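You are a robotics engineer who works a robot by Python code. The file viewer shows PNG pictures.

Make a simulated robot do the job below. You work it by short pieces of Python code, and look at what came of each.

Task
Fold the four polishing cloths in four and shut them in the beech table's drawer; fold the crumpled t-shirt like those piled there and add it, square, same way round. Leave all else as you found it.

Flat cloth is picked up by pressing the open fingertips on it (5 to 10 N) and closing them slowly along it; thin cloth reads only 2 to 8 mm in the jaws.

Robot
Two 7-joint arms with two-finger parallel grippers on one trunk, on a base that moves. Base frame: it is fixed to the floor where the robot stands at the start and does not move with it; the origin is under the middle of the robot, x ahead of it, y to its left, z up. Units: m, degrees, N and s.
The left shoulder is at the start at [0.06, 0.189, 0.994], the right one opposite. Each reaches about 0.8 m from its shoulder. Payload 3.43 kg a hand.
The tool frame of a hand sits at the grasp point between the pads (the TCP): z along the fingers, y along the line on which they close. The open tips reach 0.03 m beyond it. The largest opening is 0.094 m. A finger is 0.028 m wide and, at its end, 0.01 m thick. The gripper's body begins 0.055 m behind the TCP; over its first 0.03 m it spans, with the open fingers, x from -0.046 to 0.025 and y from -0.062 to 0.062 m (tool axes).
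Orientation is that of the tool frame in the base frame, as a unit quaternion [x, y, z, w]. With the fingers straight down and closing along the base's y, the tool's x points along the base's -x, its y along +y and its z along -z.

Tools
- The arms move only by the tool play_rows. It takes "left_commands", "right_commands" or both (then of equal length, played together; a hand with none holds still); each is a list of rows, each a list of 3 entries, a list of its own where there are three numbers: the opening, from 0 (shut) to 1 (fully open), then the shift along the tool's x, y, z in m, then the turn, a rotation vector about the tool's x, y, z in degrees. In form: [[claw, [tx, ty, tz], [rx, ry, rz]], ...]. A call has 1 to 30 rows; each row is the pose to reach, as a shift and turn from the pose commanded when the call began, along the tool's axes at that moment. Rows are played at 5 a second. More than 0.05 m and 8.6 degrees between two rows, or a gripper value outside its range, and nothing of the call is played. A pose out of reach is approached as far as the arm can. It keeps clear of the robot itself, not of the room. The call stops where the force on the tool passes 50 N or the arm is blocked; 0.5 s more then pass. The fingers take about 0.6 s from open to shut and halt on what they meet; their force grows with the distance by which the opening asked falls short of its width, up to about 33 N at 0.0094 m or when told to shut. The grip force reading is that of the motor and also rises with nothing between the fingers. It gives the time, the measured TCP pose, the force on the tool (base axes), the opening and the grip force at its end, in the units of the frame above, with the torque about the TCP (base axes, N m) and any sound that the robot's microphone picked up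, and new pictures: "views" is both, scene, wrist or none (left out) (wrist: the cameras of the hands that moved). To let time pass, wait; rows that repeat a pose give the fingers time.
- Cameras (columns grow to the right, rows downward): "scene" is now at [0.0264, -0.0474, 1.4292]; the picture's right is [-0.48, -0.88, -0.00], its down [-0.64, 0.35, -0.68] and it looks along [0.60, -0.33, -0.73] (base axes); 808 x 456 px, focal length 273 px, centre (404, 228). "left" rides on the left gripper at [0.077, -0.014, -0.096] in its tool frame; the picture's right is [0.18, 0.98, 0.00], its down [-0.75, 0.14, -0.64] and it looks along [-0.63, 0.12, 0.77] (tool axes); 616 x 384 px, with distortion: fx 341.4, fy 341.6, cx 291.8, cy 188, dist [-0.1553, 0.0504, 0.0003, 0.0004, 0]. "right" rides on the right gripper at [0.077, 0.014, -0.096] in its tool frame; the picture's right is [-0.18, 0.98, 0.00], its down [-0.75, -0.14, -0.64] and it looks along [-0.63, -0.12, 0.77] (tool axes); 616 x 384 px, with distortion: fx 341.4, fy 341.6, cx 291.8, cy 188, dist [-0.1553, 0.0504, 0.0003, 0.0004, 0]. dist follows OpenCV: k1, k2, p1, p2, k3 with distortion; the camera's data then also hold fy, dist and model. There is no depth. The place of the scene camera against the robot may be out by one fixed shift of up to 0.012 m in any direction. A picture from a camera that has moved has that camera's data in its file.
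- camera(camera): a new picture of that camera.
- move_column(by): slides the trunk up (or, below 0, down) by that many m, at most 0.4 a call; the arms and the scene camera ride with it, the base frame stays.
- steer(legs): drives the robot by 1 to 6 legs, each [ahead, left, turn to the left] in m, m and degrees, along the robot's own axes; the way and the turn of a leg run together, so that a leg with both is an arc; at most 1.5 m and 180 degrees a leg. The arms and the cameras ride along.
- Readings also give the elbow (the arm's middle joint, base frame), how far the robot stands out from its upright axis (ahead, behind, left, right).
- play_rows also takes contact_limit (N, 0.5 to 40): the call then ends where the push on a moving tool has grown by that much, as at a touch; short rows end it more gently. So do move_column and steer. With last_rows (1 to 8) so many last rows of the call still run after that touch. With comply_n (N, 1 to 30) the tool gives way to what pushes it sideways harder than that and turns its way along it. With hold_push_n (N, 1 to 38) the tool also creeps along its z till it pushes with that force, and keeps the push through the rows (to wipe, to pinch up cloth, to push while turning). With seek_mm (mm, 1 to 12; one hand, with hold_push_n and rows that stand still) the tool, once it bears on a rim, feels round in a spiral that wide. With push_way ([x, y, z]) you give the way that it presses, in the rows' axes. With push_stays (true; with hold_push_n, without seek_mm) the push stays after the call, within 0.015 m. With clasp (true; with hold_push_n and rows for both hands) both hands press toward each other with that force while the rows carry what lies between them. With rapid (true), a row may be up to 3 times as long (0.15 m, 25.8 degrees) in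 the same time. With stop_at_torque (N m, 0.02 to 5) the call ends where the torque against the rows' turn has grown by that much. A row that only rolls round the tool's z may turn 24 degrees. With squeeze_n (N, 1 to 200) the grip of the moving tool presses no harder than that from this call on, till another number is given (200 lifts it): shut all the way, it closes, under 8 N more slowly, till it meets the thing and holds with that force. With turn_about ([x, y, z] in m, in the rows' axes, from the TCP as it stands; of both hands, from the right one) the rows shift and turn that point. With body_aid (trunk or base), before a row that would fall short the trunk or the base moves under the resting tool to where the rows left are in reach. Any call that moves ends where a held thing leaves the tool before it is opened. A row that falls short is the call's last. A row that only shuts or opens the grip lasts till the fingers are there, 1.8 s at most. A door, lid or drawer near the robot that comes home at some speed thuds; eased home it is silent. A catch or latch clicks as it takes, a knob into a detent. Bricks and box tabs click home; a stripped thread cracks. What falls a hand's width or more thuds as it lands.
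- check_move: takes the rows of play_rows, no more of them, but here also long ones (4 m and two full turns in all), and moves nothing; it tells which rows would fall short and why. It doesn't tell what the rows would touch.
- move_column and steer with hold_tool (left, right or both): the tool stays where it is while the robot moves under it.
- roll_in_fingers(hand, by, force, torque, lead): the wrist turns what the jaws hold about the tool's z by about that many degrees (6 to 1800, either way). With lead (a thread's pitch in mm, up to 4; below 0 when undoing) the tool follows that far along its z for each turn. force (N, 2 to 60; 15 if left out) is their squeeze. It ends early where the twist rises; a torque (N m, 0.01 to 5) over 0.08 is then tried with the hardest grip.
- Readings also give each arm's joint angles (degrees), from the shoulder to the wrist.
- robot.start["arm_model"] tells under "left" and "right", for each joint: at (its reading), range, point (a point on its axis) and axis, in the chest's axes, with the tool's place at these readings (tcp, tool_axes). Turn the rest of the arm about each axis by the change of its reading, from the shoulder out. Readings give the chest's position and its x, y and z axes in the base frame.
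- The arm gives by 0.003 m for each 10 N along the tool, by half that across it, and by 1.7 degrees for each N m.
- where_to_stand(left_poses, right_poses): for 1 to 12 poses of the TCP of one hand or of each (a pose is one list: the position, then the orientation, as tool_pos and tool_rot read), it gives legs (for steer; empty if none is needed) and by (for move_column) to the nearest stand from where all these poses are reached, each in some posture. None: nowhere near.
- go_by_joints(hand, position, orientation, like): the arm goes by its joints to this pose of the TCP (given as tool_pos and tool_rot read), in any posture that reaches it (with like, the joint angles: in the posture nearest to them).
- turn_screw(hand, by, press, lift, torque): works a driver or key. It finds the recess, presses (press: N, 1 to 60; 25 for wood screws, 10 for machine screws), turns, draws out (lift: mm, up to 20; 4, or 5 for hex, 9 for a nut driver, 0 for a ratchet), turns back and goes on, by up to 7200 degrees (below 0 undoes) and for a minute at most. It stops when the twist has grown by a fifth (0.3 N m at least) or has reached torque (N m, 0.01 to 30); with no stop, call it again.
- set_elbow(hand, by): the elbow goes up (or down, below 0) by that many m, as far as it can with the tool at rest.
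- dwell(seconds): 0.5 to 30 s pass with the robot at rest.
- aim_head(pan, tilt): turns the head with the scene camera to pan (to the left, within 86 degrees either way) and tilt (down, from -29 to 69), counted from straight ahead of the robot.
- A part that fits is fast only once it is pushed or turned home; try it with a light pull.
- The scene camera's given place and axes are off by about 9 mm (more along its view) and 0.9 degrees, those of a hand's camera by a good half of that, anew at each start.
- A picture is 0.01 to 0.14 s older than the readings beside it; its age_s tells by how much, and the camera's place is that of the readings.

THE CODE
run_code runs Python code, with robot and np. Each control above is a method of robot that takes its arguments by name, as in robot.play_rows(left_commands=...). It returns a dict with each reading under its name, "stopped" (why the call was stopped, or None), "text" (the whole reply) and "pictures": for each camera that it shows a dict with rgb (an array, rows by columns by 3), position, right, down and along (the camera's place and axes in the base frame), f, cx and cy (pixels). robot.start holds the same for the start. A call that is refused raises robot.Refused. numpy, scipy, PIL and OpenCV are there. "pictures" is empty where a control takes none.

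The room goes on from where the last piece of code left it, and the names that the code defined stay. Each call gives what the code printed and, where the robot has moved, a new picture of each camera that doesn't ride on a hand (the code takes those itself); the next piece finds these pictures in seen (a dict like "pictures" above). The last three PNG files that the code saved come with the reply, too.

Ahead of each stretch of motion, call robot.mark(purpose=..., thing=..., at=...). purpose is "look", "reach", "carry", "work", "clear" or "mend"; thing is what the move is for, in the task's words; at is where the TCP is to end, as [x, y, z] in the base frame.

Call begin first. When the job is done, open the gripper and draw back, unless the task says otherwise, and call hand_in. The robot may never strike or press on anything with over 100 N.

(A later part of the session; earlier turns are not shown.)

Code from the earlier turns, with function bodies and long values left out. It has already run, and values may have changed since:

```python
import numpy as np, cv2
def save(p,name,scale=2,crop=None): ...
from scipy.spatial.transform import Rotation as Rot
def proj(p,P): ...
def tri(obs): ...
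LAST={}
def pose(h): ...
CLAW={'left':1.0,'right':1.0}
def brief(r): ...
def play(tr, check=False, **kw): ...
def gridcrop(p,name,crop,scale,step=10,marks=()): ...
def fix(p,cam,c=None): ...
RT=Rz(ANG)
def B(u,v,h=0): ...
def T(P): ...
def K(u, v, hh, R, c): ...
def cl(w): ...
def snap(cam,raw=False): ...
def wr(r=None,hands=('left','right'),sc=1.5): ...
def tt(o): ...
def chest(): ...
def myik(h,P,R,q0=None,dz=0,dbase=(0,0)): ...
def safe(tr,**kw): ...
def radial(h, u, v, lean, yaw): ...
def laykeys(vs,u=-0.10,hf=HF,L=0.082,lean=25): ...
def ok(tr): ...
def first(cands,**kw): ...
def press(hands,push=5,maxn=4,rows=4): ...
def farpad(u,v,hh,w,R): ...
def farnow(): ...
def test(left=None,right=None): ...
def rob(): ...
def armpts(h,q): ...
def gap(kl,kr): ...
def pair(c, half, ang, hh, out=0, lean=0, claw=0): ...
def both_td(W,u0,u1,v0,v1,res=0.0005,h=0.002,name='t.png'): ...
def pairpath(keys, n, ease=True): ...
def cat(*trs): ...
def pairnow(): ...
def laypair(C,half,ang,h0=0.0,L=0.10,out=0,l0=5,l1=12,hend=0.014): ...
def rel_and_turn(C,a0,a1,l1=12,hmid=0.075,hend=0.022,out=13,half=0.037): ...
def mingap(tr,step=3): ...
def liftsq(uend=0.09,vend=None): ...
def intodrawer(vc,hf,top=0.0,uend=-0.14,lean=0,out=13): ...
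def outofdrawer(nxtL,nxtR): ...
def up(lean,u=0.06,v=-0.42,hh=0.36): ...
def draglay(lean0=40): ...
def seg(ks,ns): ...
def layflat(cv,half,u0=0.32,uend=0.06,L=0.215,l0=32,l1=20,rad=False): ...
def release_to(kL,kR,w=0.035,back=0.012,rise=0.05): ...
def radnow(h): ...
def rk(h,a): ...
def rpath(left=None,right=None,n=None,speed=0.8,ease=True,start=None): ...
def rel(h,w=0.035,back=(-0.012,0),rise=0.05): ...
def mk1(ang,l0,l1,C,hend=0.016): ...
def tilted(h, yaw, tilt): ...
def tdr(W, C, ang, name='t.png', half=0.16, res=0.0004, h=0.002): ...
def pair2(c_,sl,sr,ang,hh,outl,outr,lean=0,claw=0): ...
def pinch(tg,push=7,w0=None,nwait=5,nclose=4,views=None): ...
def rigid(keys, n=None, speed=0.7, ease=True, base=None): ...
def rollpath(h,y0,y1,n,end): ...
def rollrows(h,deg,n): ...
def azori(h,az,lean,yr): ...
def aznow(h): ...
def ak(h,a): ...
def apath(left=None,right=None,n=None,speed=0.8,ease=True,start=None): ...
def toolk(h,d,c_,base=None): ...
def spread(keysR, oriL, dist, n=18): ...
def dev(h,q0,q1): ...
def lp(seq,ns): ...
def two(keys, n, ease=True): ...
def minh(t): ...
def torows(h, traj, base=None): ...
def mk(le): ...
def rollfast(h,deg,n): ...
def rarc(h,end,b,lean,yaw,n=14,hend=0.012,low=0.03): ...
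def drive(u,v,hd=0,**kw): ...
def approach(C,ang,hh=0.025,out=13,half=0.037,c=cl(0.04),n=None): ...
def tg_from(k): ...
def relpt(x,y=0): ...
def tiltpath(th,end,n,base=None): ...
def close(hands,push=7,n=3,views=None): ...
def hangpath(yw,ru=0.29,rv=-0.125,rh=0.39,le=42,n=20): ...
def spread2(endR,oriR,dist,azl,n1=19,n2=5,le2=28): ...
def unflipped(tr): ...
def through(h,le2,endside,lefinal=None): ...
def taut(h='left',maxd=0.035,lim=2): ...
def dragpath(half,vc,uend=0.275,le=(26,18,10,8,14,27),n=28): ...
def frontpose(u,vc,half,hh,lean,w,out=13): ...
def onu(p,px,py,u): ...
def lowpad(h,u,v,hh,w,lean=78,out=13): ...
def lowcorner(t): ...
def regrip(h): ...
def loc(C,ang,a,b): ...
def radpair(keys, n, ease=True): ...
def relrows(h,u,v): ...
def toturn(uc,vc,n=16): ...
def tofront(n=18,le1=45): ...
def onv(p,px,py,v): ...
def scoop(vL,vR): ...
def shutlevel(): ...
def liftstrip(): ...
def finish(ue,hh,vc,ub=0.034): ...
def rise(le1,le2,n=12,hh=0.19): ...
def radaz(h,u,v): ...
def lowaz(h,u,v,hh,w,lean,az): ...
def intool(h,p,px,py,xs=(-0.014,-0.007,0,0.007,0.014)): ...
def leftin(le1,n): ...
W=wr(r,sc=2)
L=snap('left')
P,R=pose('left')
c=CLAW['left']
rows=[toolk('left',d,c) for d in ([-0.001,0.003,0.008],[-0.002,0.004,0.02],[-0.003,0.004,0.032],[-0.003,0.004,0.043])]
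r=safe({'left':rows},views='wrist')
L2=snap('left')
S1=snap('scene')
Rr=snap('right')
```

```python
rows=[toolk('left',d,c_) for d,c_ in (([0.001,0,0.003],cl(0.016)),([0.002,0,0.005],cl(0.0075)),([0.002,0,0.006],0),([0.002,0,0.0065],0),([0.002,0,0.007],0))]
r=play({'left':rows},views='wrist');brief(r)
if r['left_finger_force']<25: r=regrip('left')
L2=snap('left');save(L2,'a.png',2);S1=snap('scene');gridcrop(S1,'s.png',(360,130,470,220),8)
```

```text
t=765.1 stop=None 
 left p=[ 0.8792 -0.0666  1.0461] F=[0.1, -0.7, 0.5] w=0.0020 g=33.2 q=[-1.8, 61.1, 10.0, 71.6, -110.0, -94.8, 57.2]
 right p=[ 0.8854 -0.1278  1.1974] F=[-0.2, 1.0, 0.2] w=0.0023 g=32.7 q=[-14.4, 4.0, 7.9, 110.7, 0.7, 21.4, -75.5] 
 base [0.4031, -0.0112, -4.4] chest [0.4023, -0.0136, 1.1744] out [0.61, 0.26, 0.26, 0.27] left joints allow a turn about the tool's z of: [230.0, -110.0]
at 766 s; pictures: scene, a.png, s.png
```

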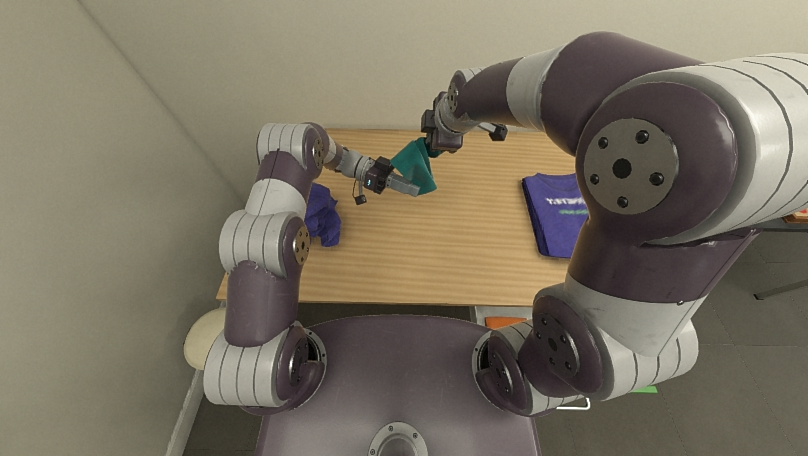

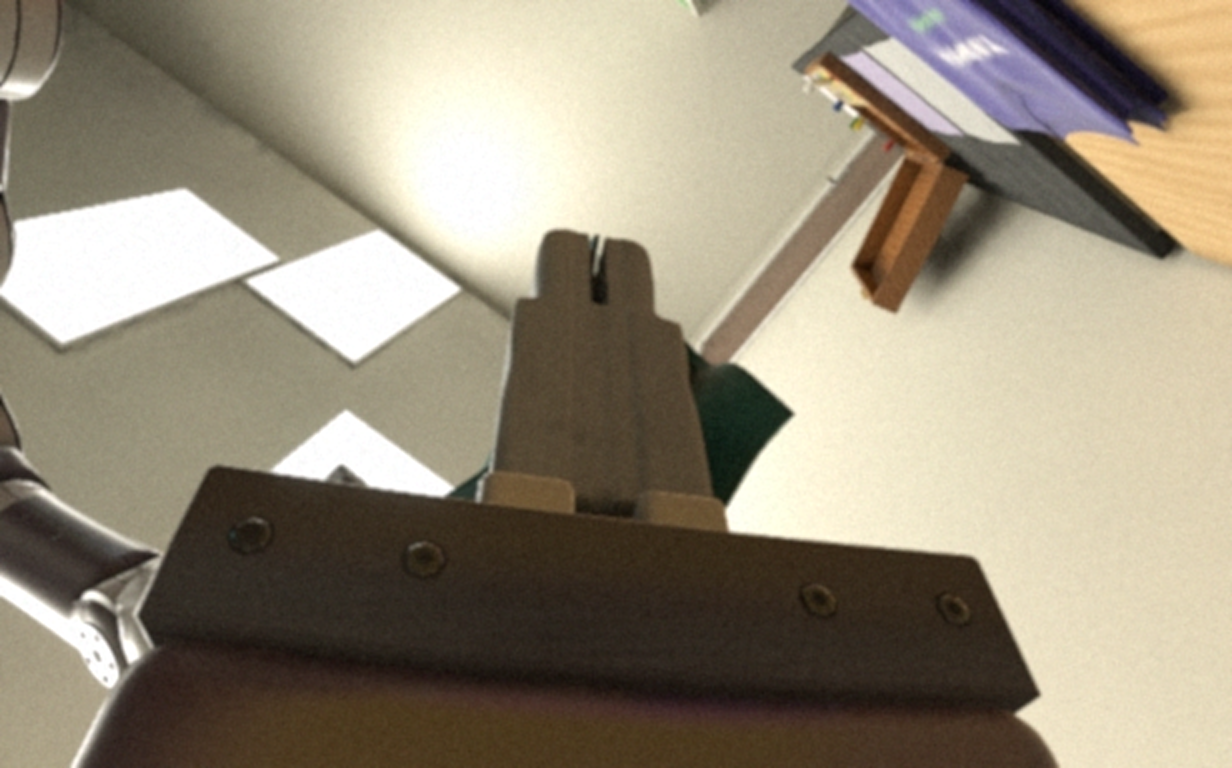

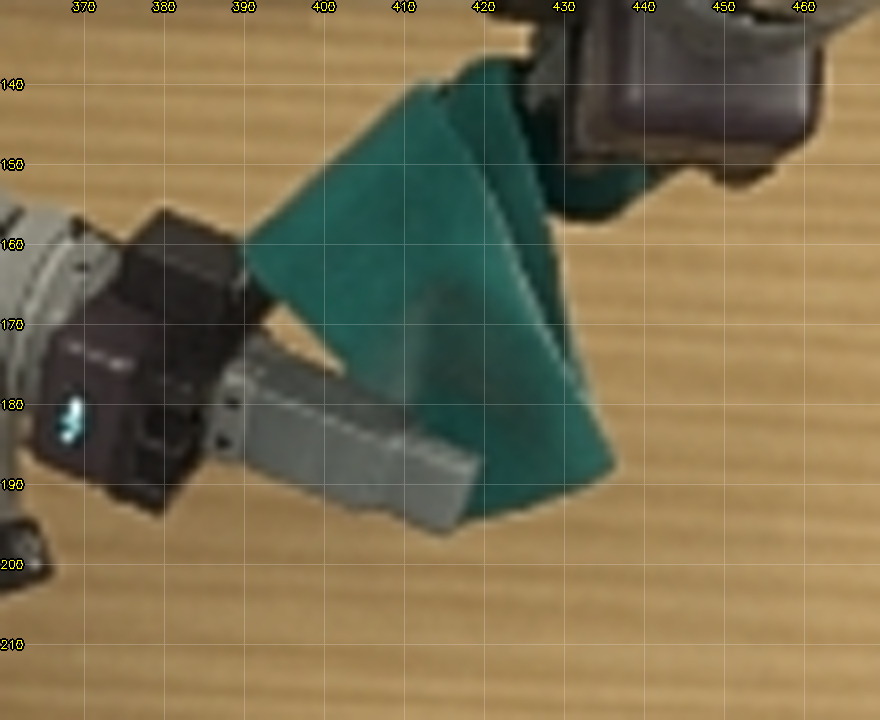

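```python
print(aznow('left'),aznow('right'),radnow('right'))
n=16
tl=apath(left=[[0.23,0.03,0.29,-92,66,75,0],[0.245,0.02,0.385,-72,47,28,0]],n=n)
tR=rpath(right=[[0.255,-0.095,0.33,36,0,0],[0.25,-0.095,0.285,36,0,0]],n=n)
tr={'left':tl['left'],'right':tR['right']}
print([round(np.linalg.norm((a[0]+0.03*a[1][:,2])-(b[0]+0.03*b[1][:,2])),3) for a,b in zip(tr['left'],tr['right'])],mingap(tr,2),ok(tr))
```

```text
[np.float64(0.22211583104319957), np.float64(-0.04317149429265117), np.float64(0.23989695668763594), np.float64(-110.13824205988139), np.float64(81.9462835999272), np.float64(112.13465701516272), 0] [np.float64(0.2607372200967258), np.float64(-0.07097658671290323), np.float64(0.37105840310688004), np.float64(15.660817197468853), np.float64(35.76837556634859), np.float64(-15.68428964918491), np.float64(0.0)] [np.float64(0.2607372200967258), np.float64(-0.07097658671290323), np.float64(0.37105840310688004), np.float64(35.766909746501526), np.float64(-0.13544700413347194), np.float64(0.0)]
[np.float64(0.134), np.float64(0.128), np.float64(0.123), np.float64(0.12), np.float64(0.12), np.float64(0.122), np.float64(0.128), np.float64(0.132), np.float64(0.126), np.float64(0.123), np.float64(0.124), np.float64(0.127), np.float64(0.132), np.float64(0.139), np.float64(0.146), np.float64(0.152)] 0.08 (True, 'every row is in reach')
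at 766 s; pictures: scene
```

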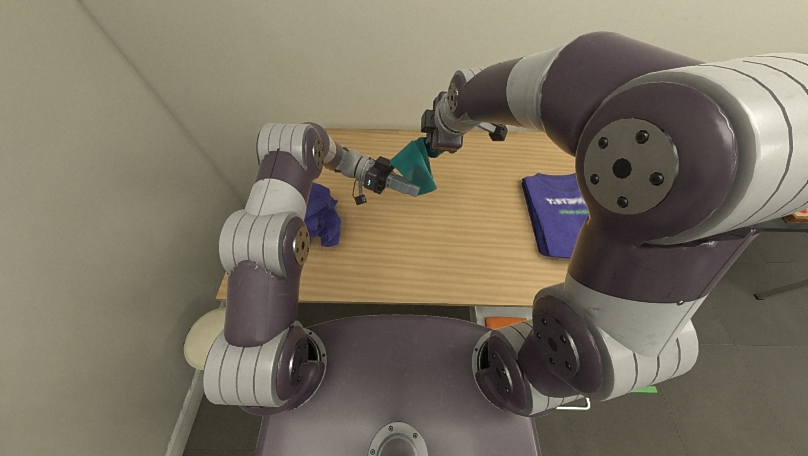

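```python
tl=apath(left=[[0.23,0.025,0.29,-92,66,75,0],[0.245,0.0,0.385,-72,47,28,0]],n=n)
tR=rpath(right=[[0.255,-0.095,0.33,36,0,0],[0.25,-0.088,0.295,36,0,0]],n=n)
tr={'left':tl['left'],'right':tR['right']}
print(max(np.linalg.norm((a[0]+0.03*a[1][:,2])-(b[0]+0.03*b[1][:,2])) for a,b in zip(tr['left'],tr['right'])),mingap(tr,2))
robot.mark(purpose='work',thing='teal polishing cloth (spread it)',at=[float(x) for x in tr['left'][-1][0]])
r=safe(tr,views='wrist');W=wr(r);S1=snap('scene');gridcrop(S1,'s.png',(340,110,490,230),8)
```

```text
0.13408144236417413 0.055
t=770.1 stop=None 
 left p=[ 0.887 -0.03   1.207] F=[0.2, -0.5, 0.5] w=0.0020 g=33.3 q=[-3.7, 12.8, 11.4, 97.5, -122.4, -54.2, 15.2]
 right p=[ 0.8736 -0.1432  1.1213] F=[-0.1, 1.0, 0.3] w=0.0023 g=33.2 q=[-13.0, 5.7, 15.5, 117.4, -4.8, 5.2, -71.5] 
 base [0.4031, -0.0112, -4.4] chest [0.4018, -0.0136, 1.1743] out [0.53, 0.26, 0.26, 0.27] left joints allow a turn about the tool's z of: [190.0, -150.0] right joints allow a turn about the tool's z of: [250.0, -110.0]
tips [0.2439 0.0009 0.3847] [ 0.2506 -0.0881  0.295 ]
at 771 s; pictures: scene, w.png, s.png
```

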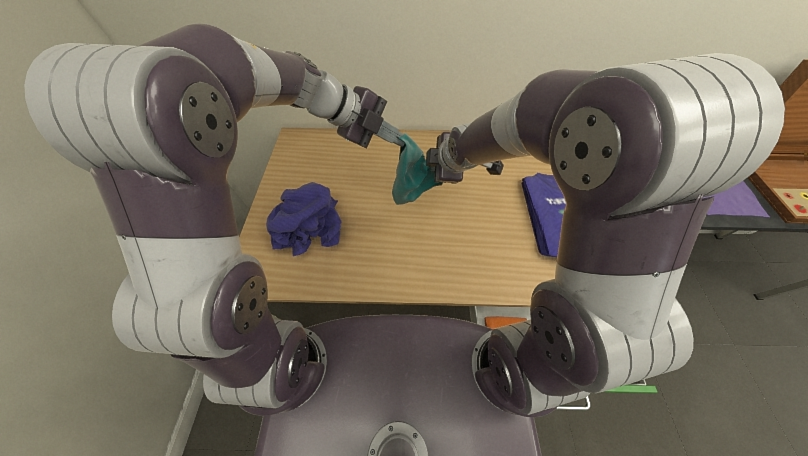

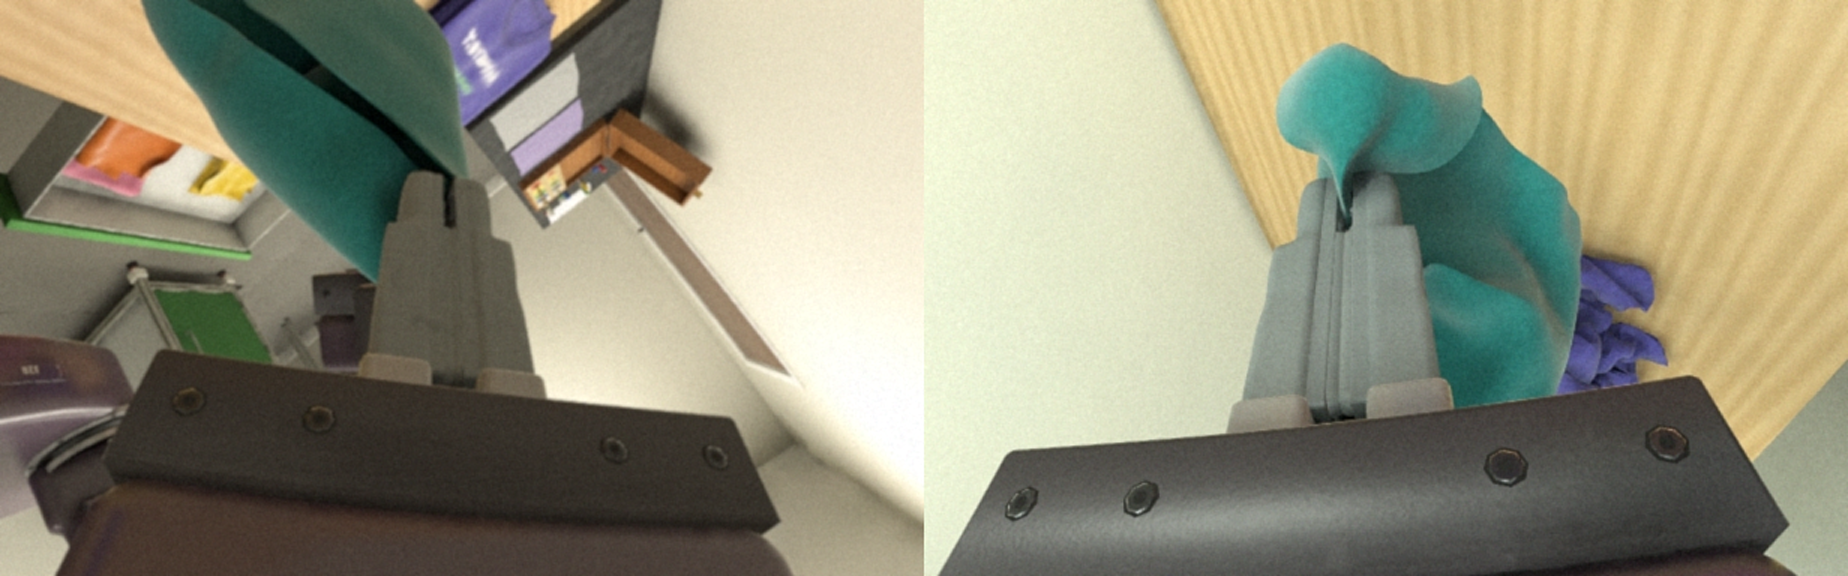

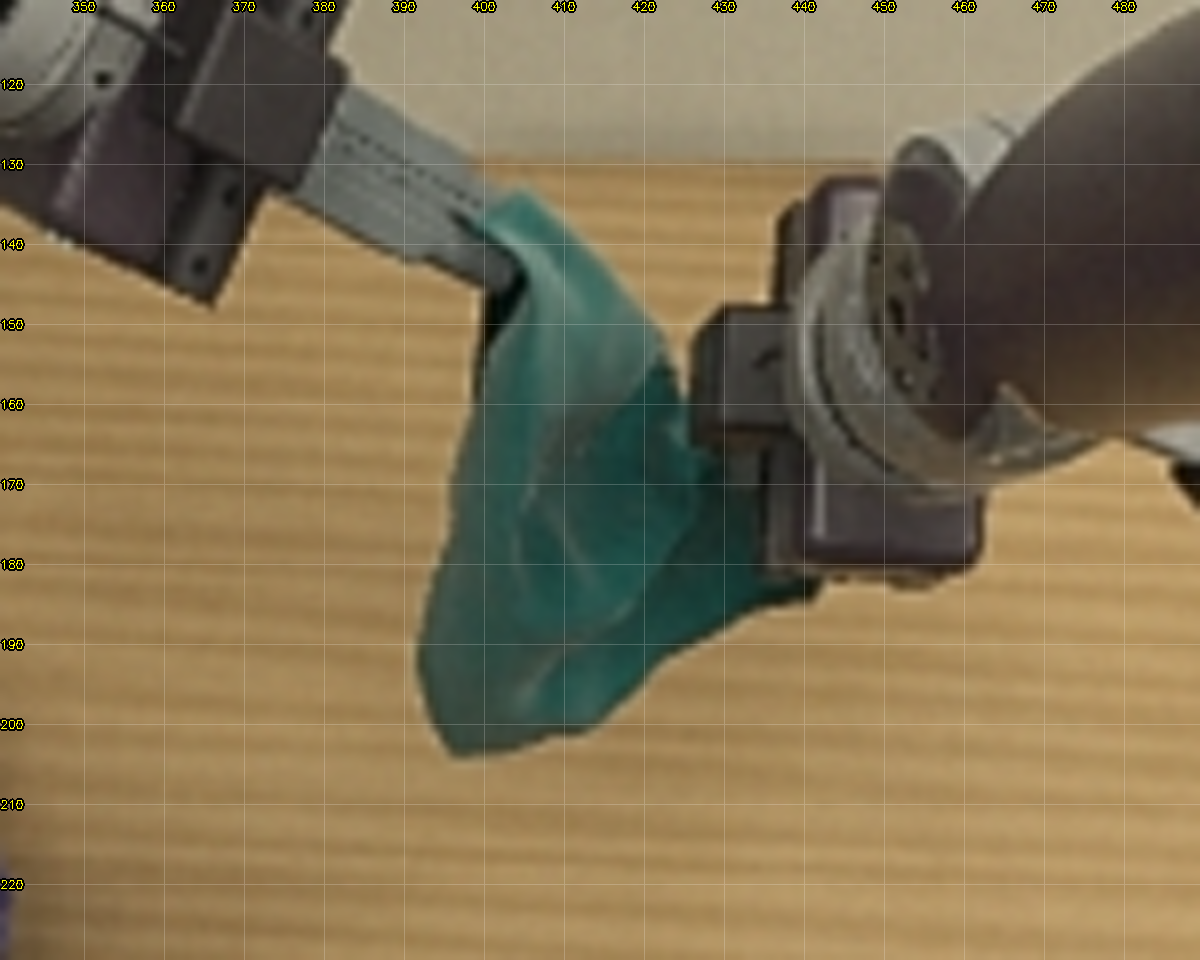

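```python
def stepmax(h,t):
    Ps=[pose(h)]+[(k[0],k[1]) for k in t]
    return max(max(np.degrees(Rot.from_matrix(a[1].T@b[1]).magnitude())/8.6,np.linalg.norm(a[0]-b[0])/0.05) for a,b in zip(Ps[:-1],Ps[1:]))
def search(gen,maxn=1):
    out=[]
    for key,tr in gen:
        if max(stepmax(h,t) for h,t in tr.items())>0.99: continue
        if ok(tr)[0]:
            out.append((key,tr))
            if len(out)>=maxn: break
    print('found',[o[0] for o in out]);return out
a=aznow('right');c3=cl(0.034)
op=[toolk('right',[0,0,-0.001],cl(0.015)),toolk('right',[0,0,-0.004],cl(0.028)),toolk('right',[0,0,-0.012],c3)]
st={'right':[*T(op[-1][0]+0.03*op[-1][1][:,2]),*a[3:6],c3]}
def gen():
    for d in (0,1,-1,2,-2,4,-4):
        for n in (16,18,20):
            p1=(0.235,-0.125);azr=radaz('right',*p1)+d
            t=apath(right=[[*p1,0.285,azr,56,-35,c3],[0.235,-0.135,0.245,48,68,-70,c3],[0.235,-0.13,0.22,80,73,-90,cl(0.028)]],n=n,start=st)
            yield (d,n),{'right':op+t['right']}
f=search(gen())
robot.mark(purpose='reach',thing='teal polishing cloth (the next corner)',at=[float(x) for x in f[0][1]['right'][-1][0]])
r=safe(f[0][1]);robot.dwell(seconds=1.5);W=wr();S1=snap('scene');gridcrop(S1,'s.png',(340,110,490,270),6)
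```

```text
found [(0, 16)]
t=776.4 stop=None 
 left p=[ 0.8871 -0.0307  1.207 ] F=[0.4, -0.9, 0.3] w=0.0020 g=32.9 q=[-3.7, 14.3, 7.8, 99.6, -122.4, -54.3, 15.3]
 right p=[ 0.8644 -0.2087  1.03  ] F=[-0.5, 1.0, 0.3] w=0.0264 g=0.1 q=[23.2, 45.0, 19.0, 91.7, -108.3, -79.8, 24.0] 
 base [0.4031, -0.0112, -4.4] chest [0.402, -0.0145, 1.1718] out [0.53, 0.26, 0.26, 0.4] right joints allow a turn about the tool's z of: [150.0, -200.0]
tips [0.244  0.0002 0.3847] [ 0.2349 -0.1298  0.2193]
at 778 s; pictures: scene, w.png, s.png
```

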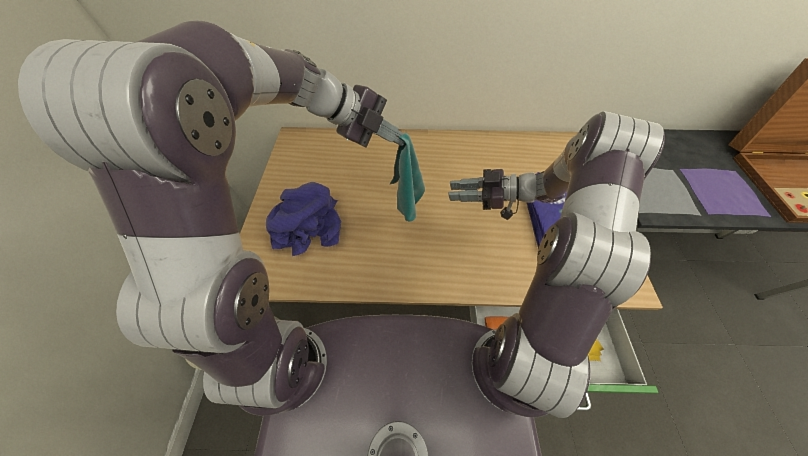

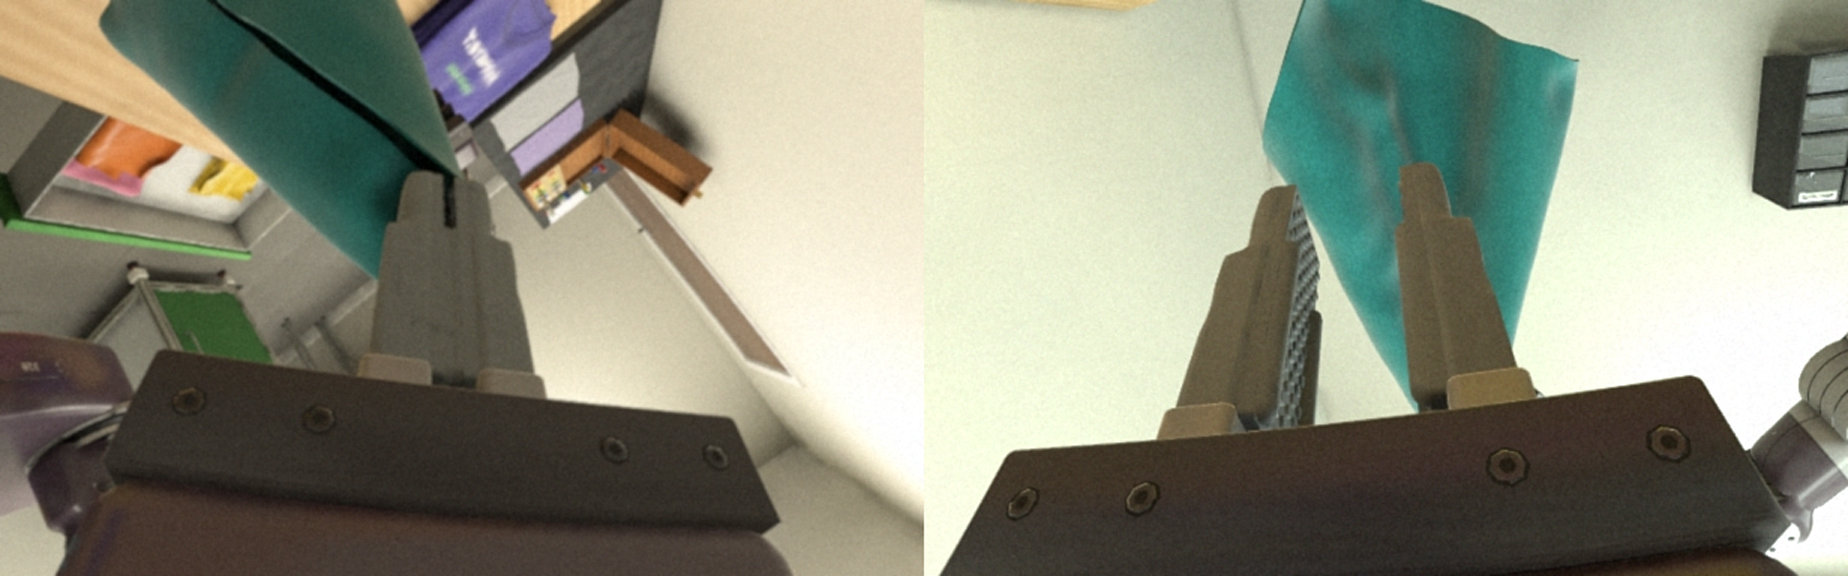

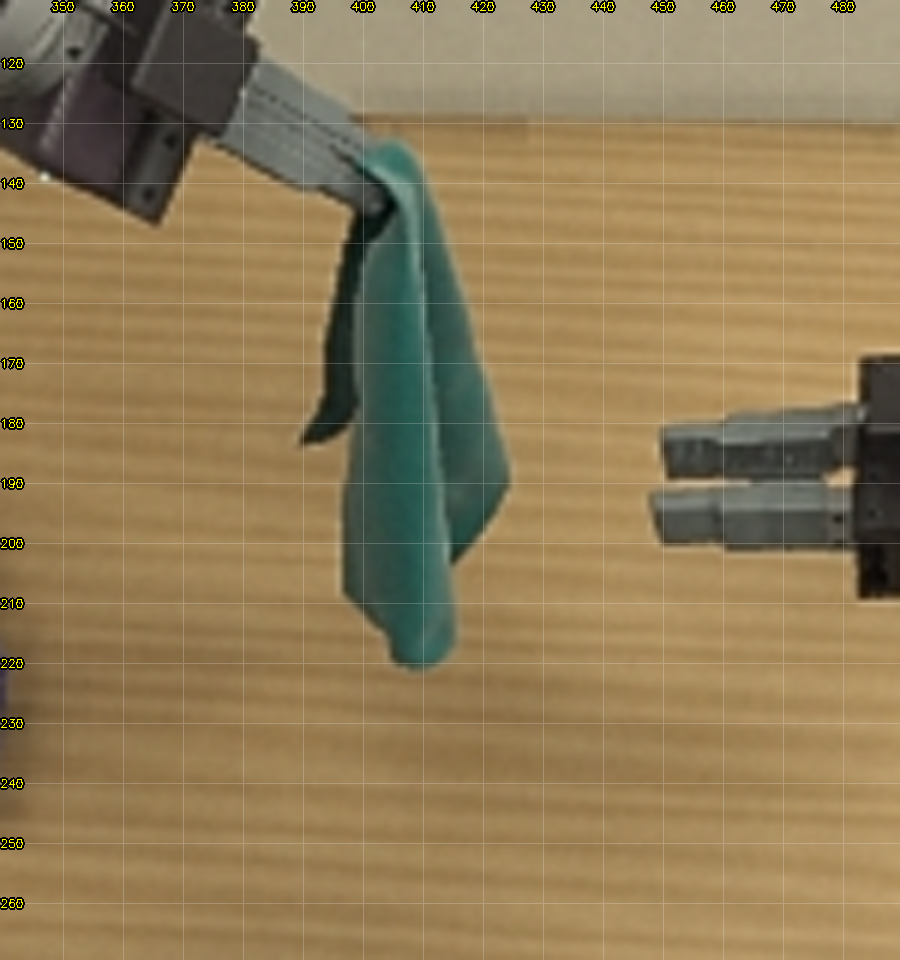

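```python
for nm,s,l in [('near flap',(397,208),None)]: pass
def gen():
    for le in (66,72,78):
        for azf,uf in ((38,0.35),(30,0.35),(20,0.36)):
            for n in (22,26):
                tl=apath(left=[[0.28,0.01,0.365,-45,le-6,28,0],[0.31,0.02,0.36,-18,le,28,0],[0.33,0.025,0.365,8,le-8,28,0],[uf,0.03,0.38,azf,50,28,0]],n=n)
                tR=apath(right=[[0.23,-0.13,0.21,55,72,-90,cl(0.028)],[0.215,-0.10,0.205,30,72,-90,cl(0.028)]],n=n)
                yield (le,azf,n),{'left':tl['left'],'right':tR['right']}
f=search(gen())
if f:
    tr=f[0][1];print(mingap(tr,4));q=None
    for k in tr['left'][::3]+[tr['left'][-1]]:
        q=myik('left',k[0],k[1],q0=q)[0];print(q)
```

```text
found [(66, 38, 22)]
0.112
[  -4.   14.    9.  101. -119.  -51.   14.]
[  -4.    9.   14.  106. -101.  -42.    5.]
[ -7.   2.  27. 108. -70. -32. -14.]
[-16.  -3.  36. 106. -18. -25. -49.]
[-26.   9.  19. 110.  44. -26. -93.]
[ -32.   20.    8.  103.   91.  -35. -127.]
[ -34.   29.    2.   90.  114.  -49. -140.]
[ -34.   37.   -2.   78.  124.  -62. -144.]
[ -34.   37.   -2.   78.  124.  -62. -144.]
at 778 s; pictures: scene
```

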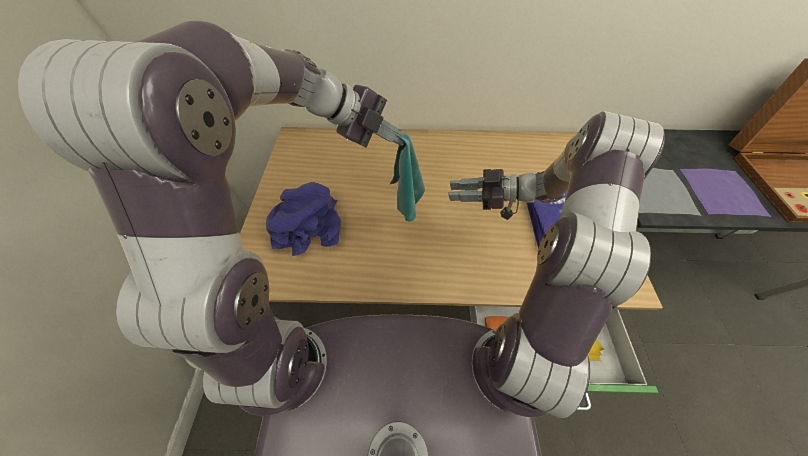

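```python
robot.mark(purpose='reach',thing='teal polishing cloth (the next corner)',at=[float(x) for x in tr['right'][-1][0]])
r=safe(tr);robot.dwell(seconds=1.5);W=wr();S1=snap('scene');gridcrop(S1,'s.png',(330,90,480,240),6);save(W['right'],'a.png',2.5)
```

```text
t=783.7 stop=None 
 left p=[ 0.9819 -0.0437  1.2023] F=[-0.1, -0.5, 0.6] w=0.0020 g=32.3 q=[-34.3, 35.7, 1.4, 77.0, 123.4, -60.9, -143.8]
 right p=[ 0.8288 -0.1618  1.0172] F=[-0.4, 1.0, 0.3] w=0.0264 g=0.1 q=[5.8, 23.0, 44.0, 123.1, -33.6, -80.3, -6.2] 
 base [0.4031, -0.0112, -4.4] chest [0.4021, -0.0145, 1.1778] out [0.61, 0.26, 0.28, 0.26] left joints allow a turn about the tool's z of: [20.0, -320.0] right joints allow a turn about the tool's z of: [180.0, -170.0]
tips [0.351  0.0306 0.3812] [ 0.2151 -0.1003  0.2058]
at 786 s; pictures: scene, w.png, s.png, a.png
```

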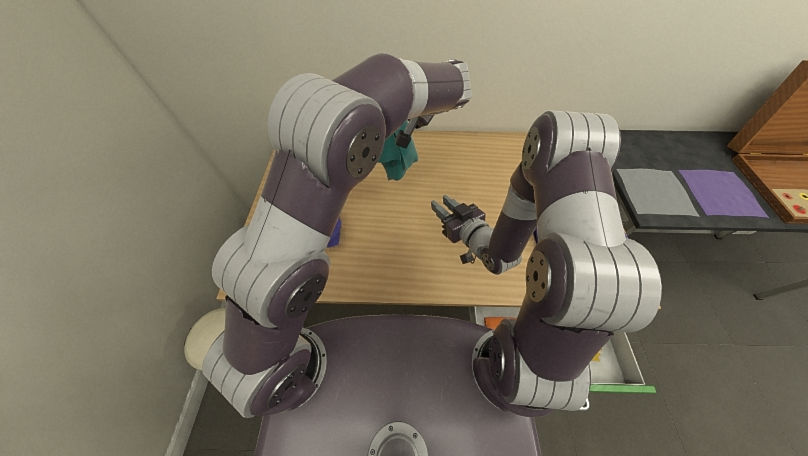

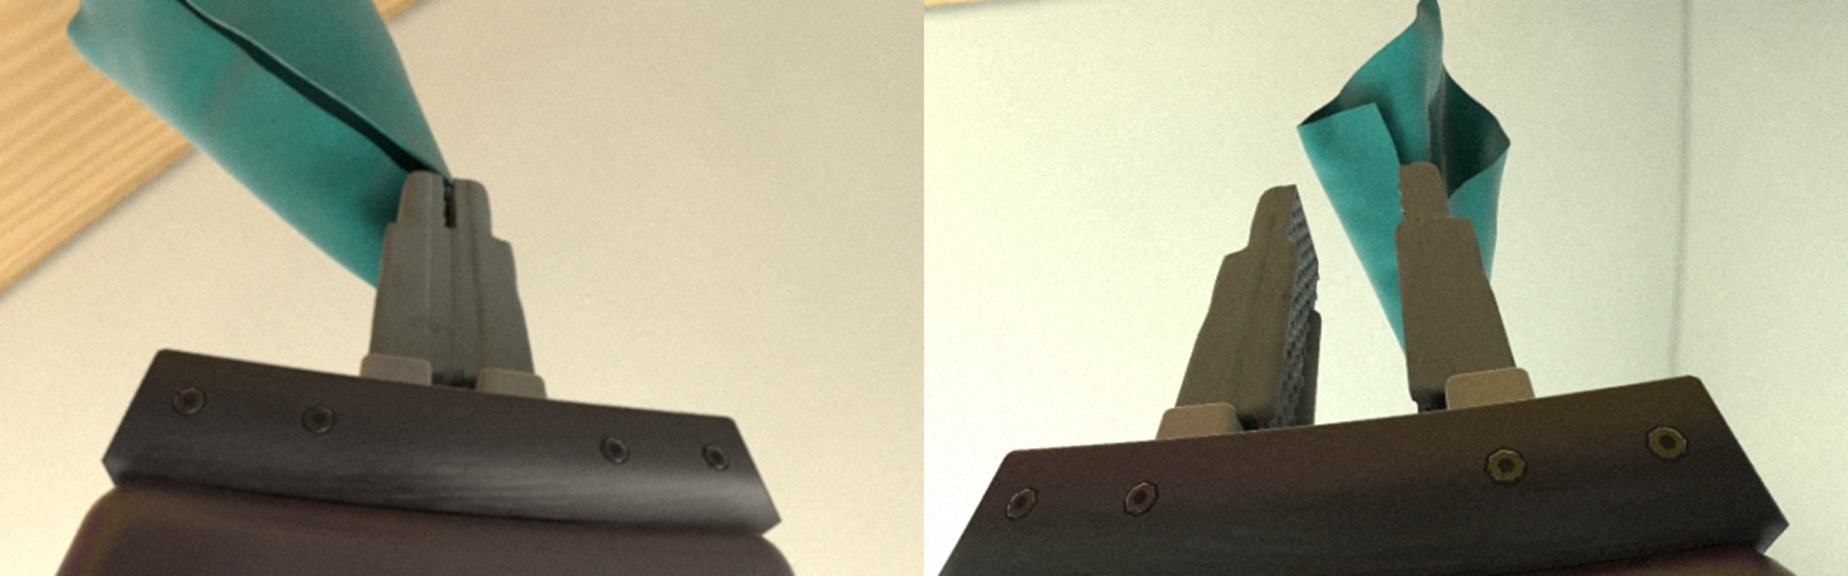

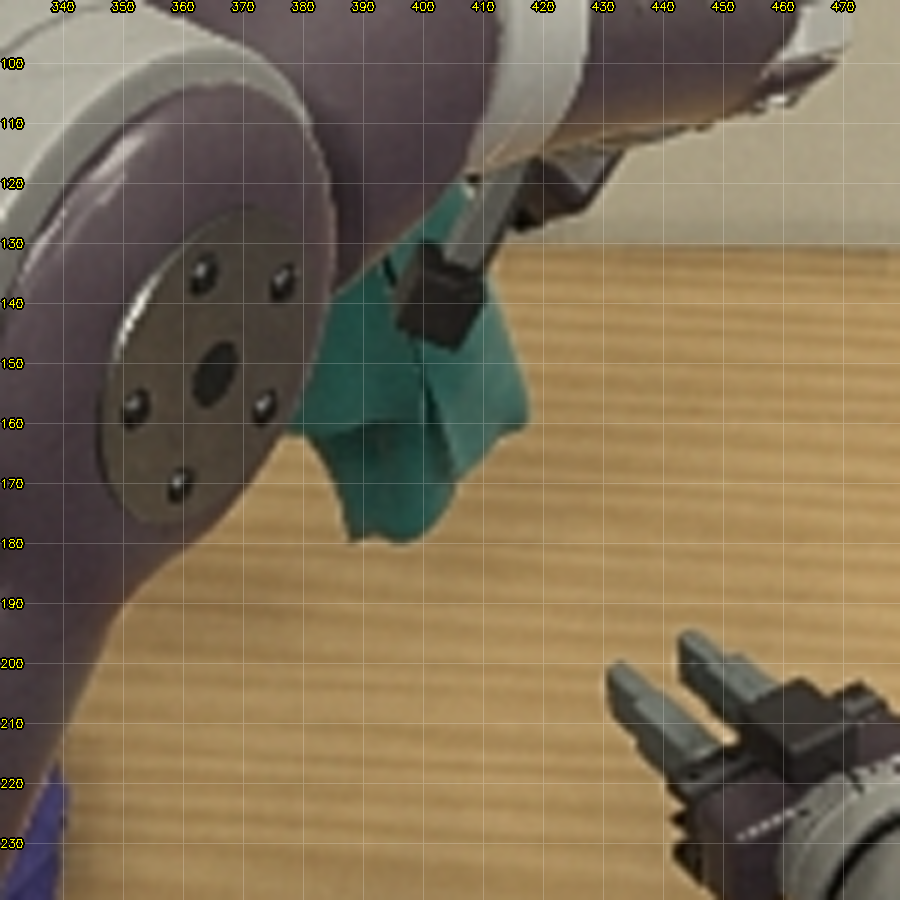

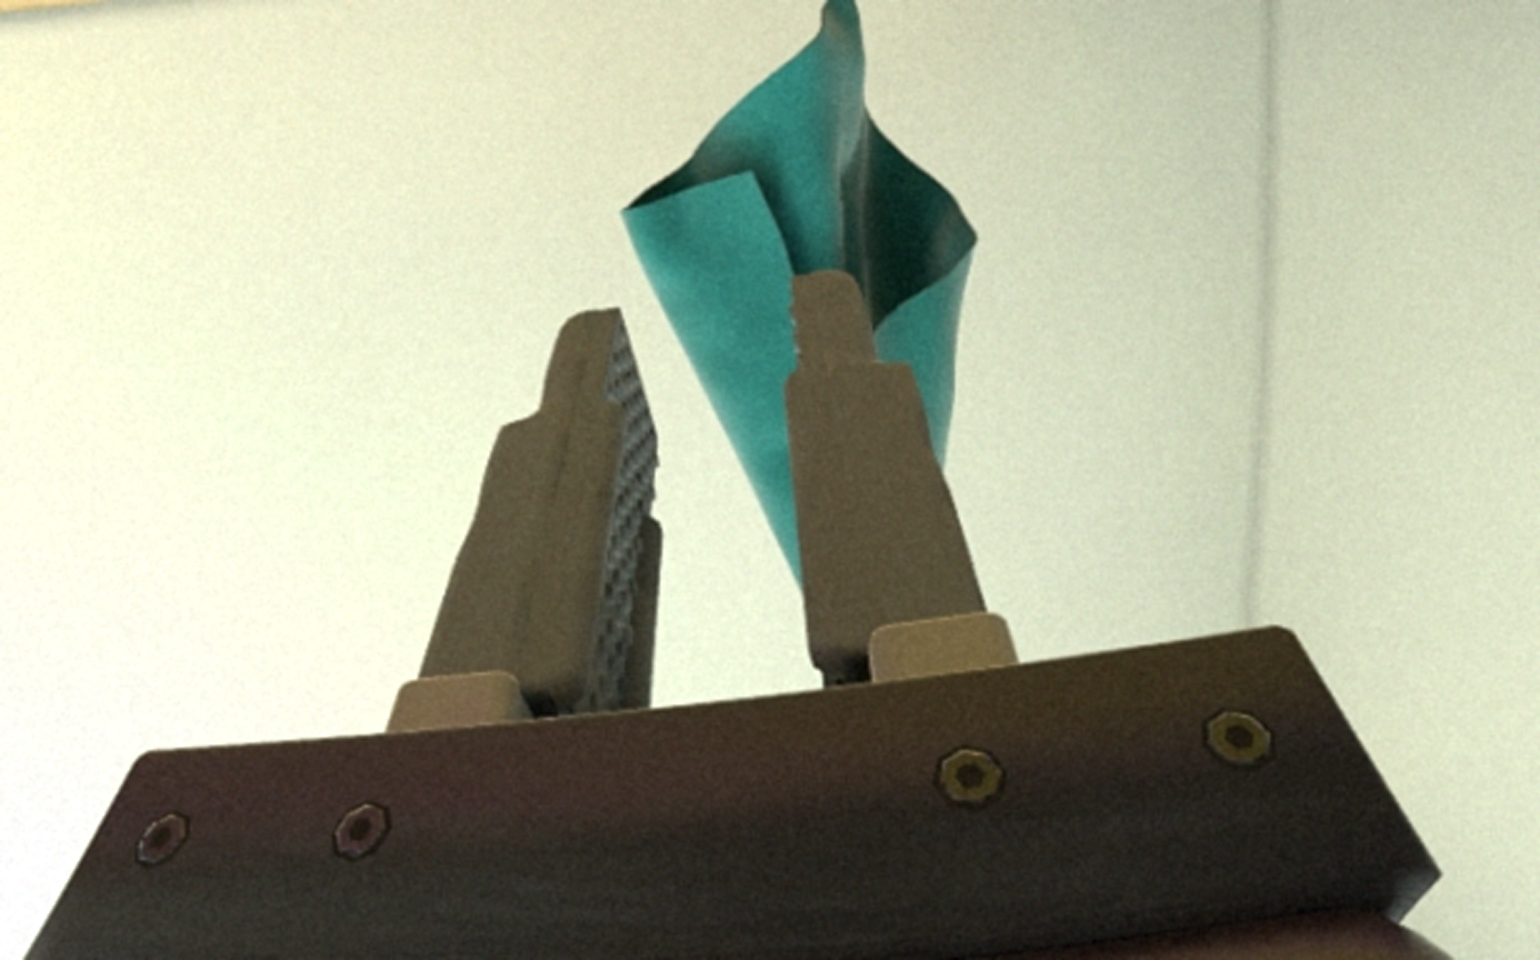

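```python
Rr=W['right']
for nm,s,l in [('R corner',(405,169.5),(752,172)),('R fold',(417.5,160),(622,210)),('L fold',(378,161),(977,238)),('L corner',(400,159),(872,330)),('bottom',(388,180),(843,-5))]:
    X,e=tri([(S1,*s),(Rr,l[0]/2.5,l[1]/2.5)]);print(nm,T(X),e)
```

```text
R corner [ 0.3544 -0.0116  0.1817] [array([ 0.5, -0.4]), array([ 1.8, -1.2])]
R fold [ 0.3885 -0.0496  0.1874] [array([ 0.4, -0.2]), array([ 1.3, -0.8])]
L fold [0.343  0.0705 0.223 ] [array([-0.8,  0.8]), array([-2.8,  1.8])]
L corner [0.3308 0.0071 0.2435] [array([-1.1,  0.8]), array([-3.7,  2.4])]
bottom [0.363  0.043  0.1245] [array([ 0.6, -0.6]), array([ 2.5, -1.8])]
at 786 s; pictures: none, as the robot has not moved
```

```python
R=azori('right',-38,84,-90);zt=RT.T@R[:,2];tgt=np.array([0.368,-0.026,0.191]);pre=tgt-0.05*zt;print(pre)
def gen():
    for n in (14,16,20):
        yield n,apath(right=[[0.255,-0.02,0.2,-5,80,-90,cl(0.028)],[0.295,0.022,0.197,-32,84,-90,cl(0.028)],[*pre,-38,84,-90,cl(0.028)]],n=n)
f=search(gen())
if f:
    tr=f[0][1];print(myik('right',*tr['right'][-1][:2]),minh(tr['right']),mingap({'left':[(*pose('left'),0)]*len(tr['right']),'right':tr['right']},4))
```

```text
[0.3288 0.0046 0.1962]
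found [14]
(array([-45.,  65.,  16.,  68.,  88., -82., -31.]), np.float64(0.0), np.float64(0.0)) [0.11  0.182] 0.0
at 786 s; pictures: scene
```

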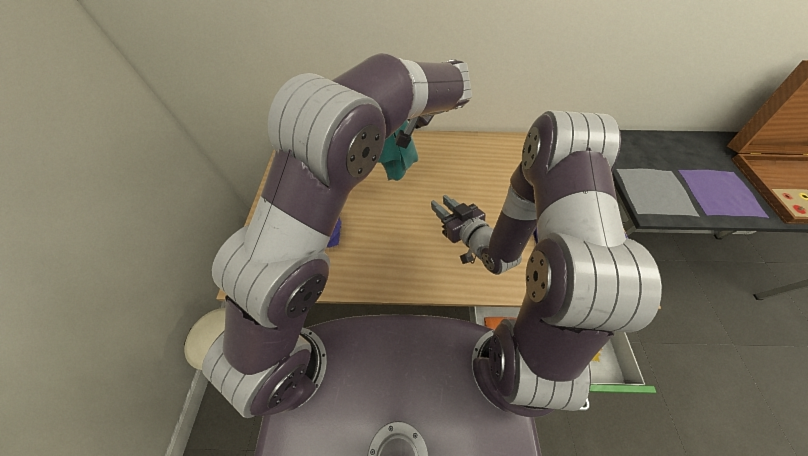

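```python
def gapinfo(kl,kr):
    ql=myik('left',kl[0],kl[1])[0];qr=myik('right',kr[0],kr[1])[0]
    A_,B_=armpts('left',ql),armpts('right',qr)
    d=[(np.linalg.norm(a-b)-ra-rb,i,j) for i,(a,ra) in enumerate(A_) for j,(b,rb) in enumerate(B_)];m=min(d)
    c_,A=chest();return round(m[0],3),m[1],m[2],len(A_),np.round(A_[m[1]][0],3),A_[m[1]][1],np.round(B_[m[2]][0],3),B_[m[2]][1],qr
for az_ in (-38,-25,-12):
    R=azori('right',az_,84,-90);print(az_,gapinfo((*pose('left'),0),K(*tgt,R,0)))
print(T(LAST['left_elbow']),T(LAST['right_elbow']))
```

```text
-38 (np.float64(0.053), 28, 13, 34, array([ 0.865, -0.035,  1.237]), 0.025, array([0.763, 0.012, 1.177]), 0.05, array([-39.,  67.,  14.,  66.,  83., -79., -32.]))
-25 (np.float64(0.046), 16, 6, 34, array([ 0.762, -0.057,  1.384]), 0.04, array([ 0.698, -0.045,  1.253]), 0.06, array([-37.,  59.,  21.,  78.,  67., -74., -21.]))
-12 (np.float64(0.029), 16, 6, 34, array([ 0.762, -0.057,  1.384]), 0.04, array([ 0.699, -0.068,  1.272]), 0.06, array([-33.,  52.,  27.,  86.,  47., -74., -11.]))
[-0.0117  0.0654  0.611 ] [ 0.0335 -0.212   0.552 ]
at 786 s; pictures: none, as the robot has not moved
```

```python
robot.mark(purpose='reach',thing='teal polishing cloth (the next corner)',at=[float(x) for x in tr['right'][-1][0]])
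r=safe(tr);Rr2=snap('right');S1=snap('scene');save(Rr2,'a.png',2.5);print(T(LAST['left_elbow']),T(LAST['right_elbow']))
```

```text
t=788.8 stop=None 
 left p=[ 0.9818 -0.0426  1.2023] F=[-0.1, -0.5, 1.1] w=0.0020 g=33.0 q=[-34.4, 35.5, 1.5, 77.1, 123.4, -60.9, -143.7]
 right p=[ 0.9556 -0.0339  1.002 ] F=[-0.4, 1.4, 0.5] w=0.0264 g=0.0 q=[-45.3, 63.2, 18.9, 66.2, 88.1, -81.7, -31.8] 
 base [0.4031, -0.0112, -4.3] chest [0.4025, -0.0132, 1.1778] out [0.61, 0.26, 0.28, 0.28] right joints allow a turn about the tool's z of: [210.0, -140.0]
tips [0.3507 0.0317 0.3811] [0.3291 0.0055 0.1968]
[-0.0129  0.065   0.6112] [0.0238 0.0263 0.4351]
at 789 s; pictures: scene, a.png
```

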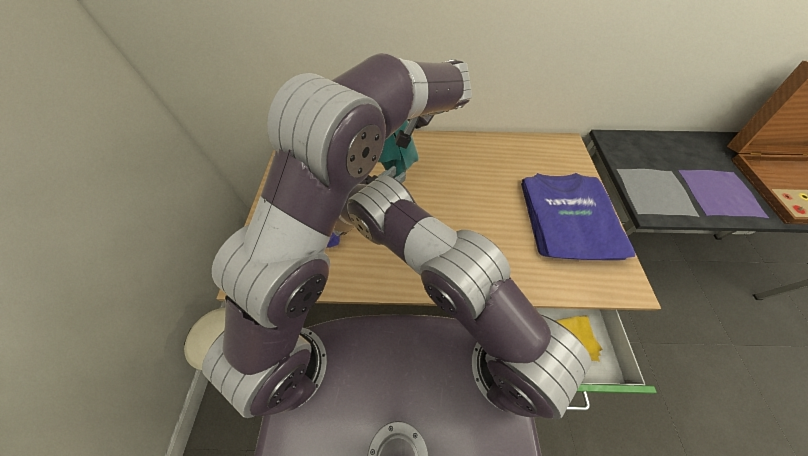

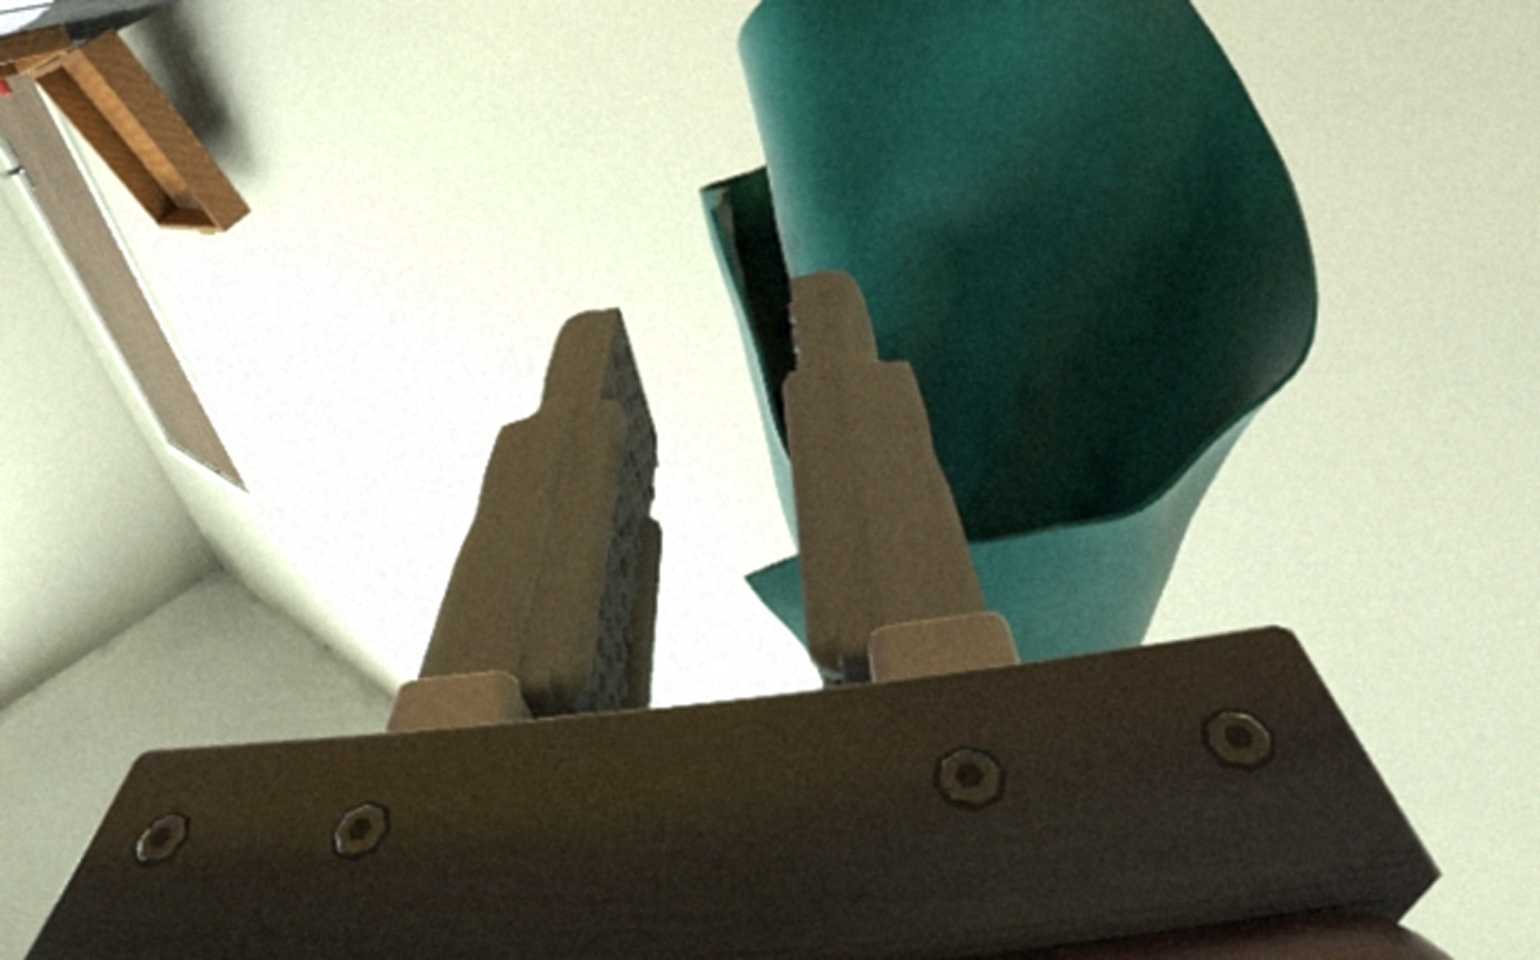

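```python
P,R=pose('right');save(Rr2,'a.png',8,(250,50,350,170))
for nm,a,b in [('corner',(752,172),(722,196)),('corner2',(752,172),(700,188)),('fold',(622,210),(700,188)),('fold2',(622,210),(735,230)),('Lcorner',(872,330),(745,577))]:
    X,e=tri([(Rr,a[0]/2.5,a[1]/2.5),(Rr2,b[0]/2.5,b[1]/2.5)]);print(nm,T(X),R.T@(X-P),e)
print(proj(Rr2,B(0.3544,-0.0116,0.1817))*2.5,proj(Rr2,B(0.3885,-0.0496,0.1874))*2.5)
```

```text
corner [ 0.3578 -0.0124  0.1806] [0.0125 0.0037 0.0652] [array([-1. , -2.1]), array([1., 4.])]
corner2 [ 0.3544 -0.0145  0.1792] [ 0.014  -0.0001  0.064 ] [array([-1.6, -3.5]), array([1.7, 6.6])]
fold [ 0.3912 -0.0499  0.1885] [-0.0006 -0.0052  0.1135] [array([0.2, 0.5]), array([-0.2, -0.8])]
fold2 [ 0.396  -0.0461  0.1948] [-0.0071  0.0007  0.1143] [array([3.6, 6.4]), array([ -3.1, -10.3])]
Lcorner [0.3229 0.0066 0.2409] [-0.0433 -0.003   0.0198] [array([0.7, 0.7]), array([-0.2, -1.8])]
[717.9501 217.3993] [692.6776 185.5349]
at 789 s; pictures: a.png
```

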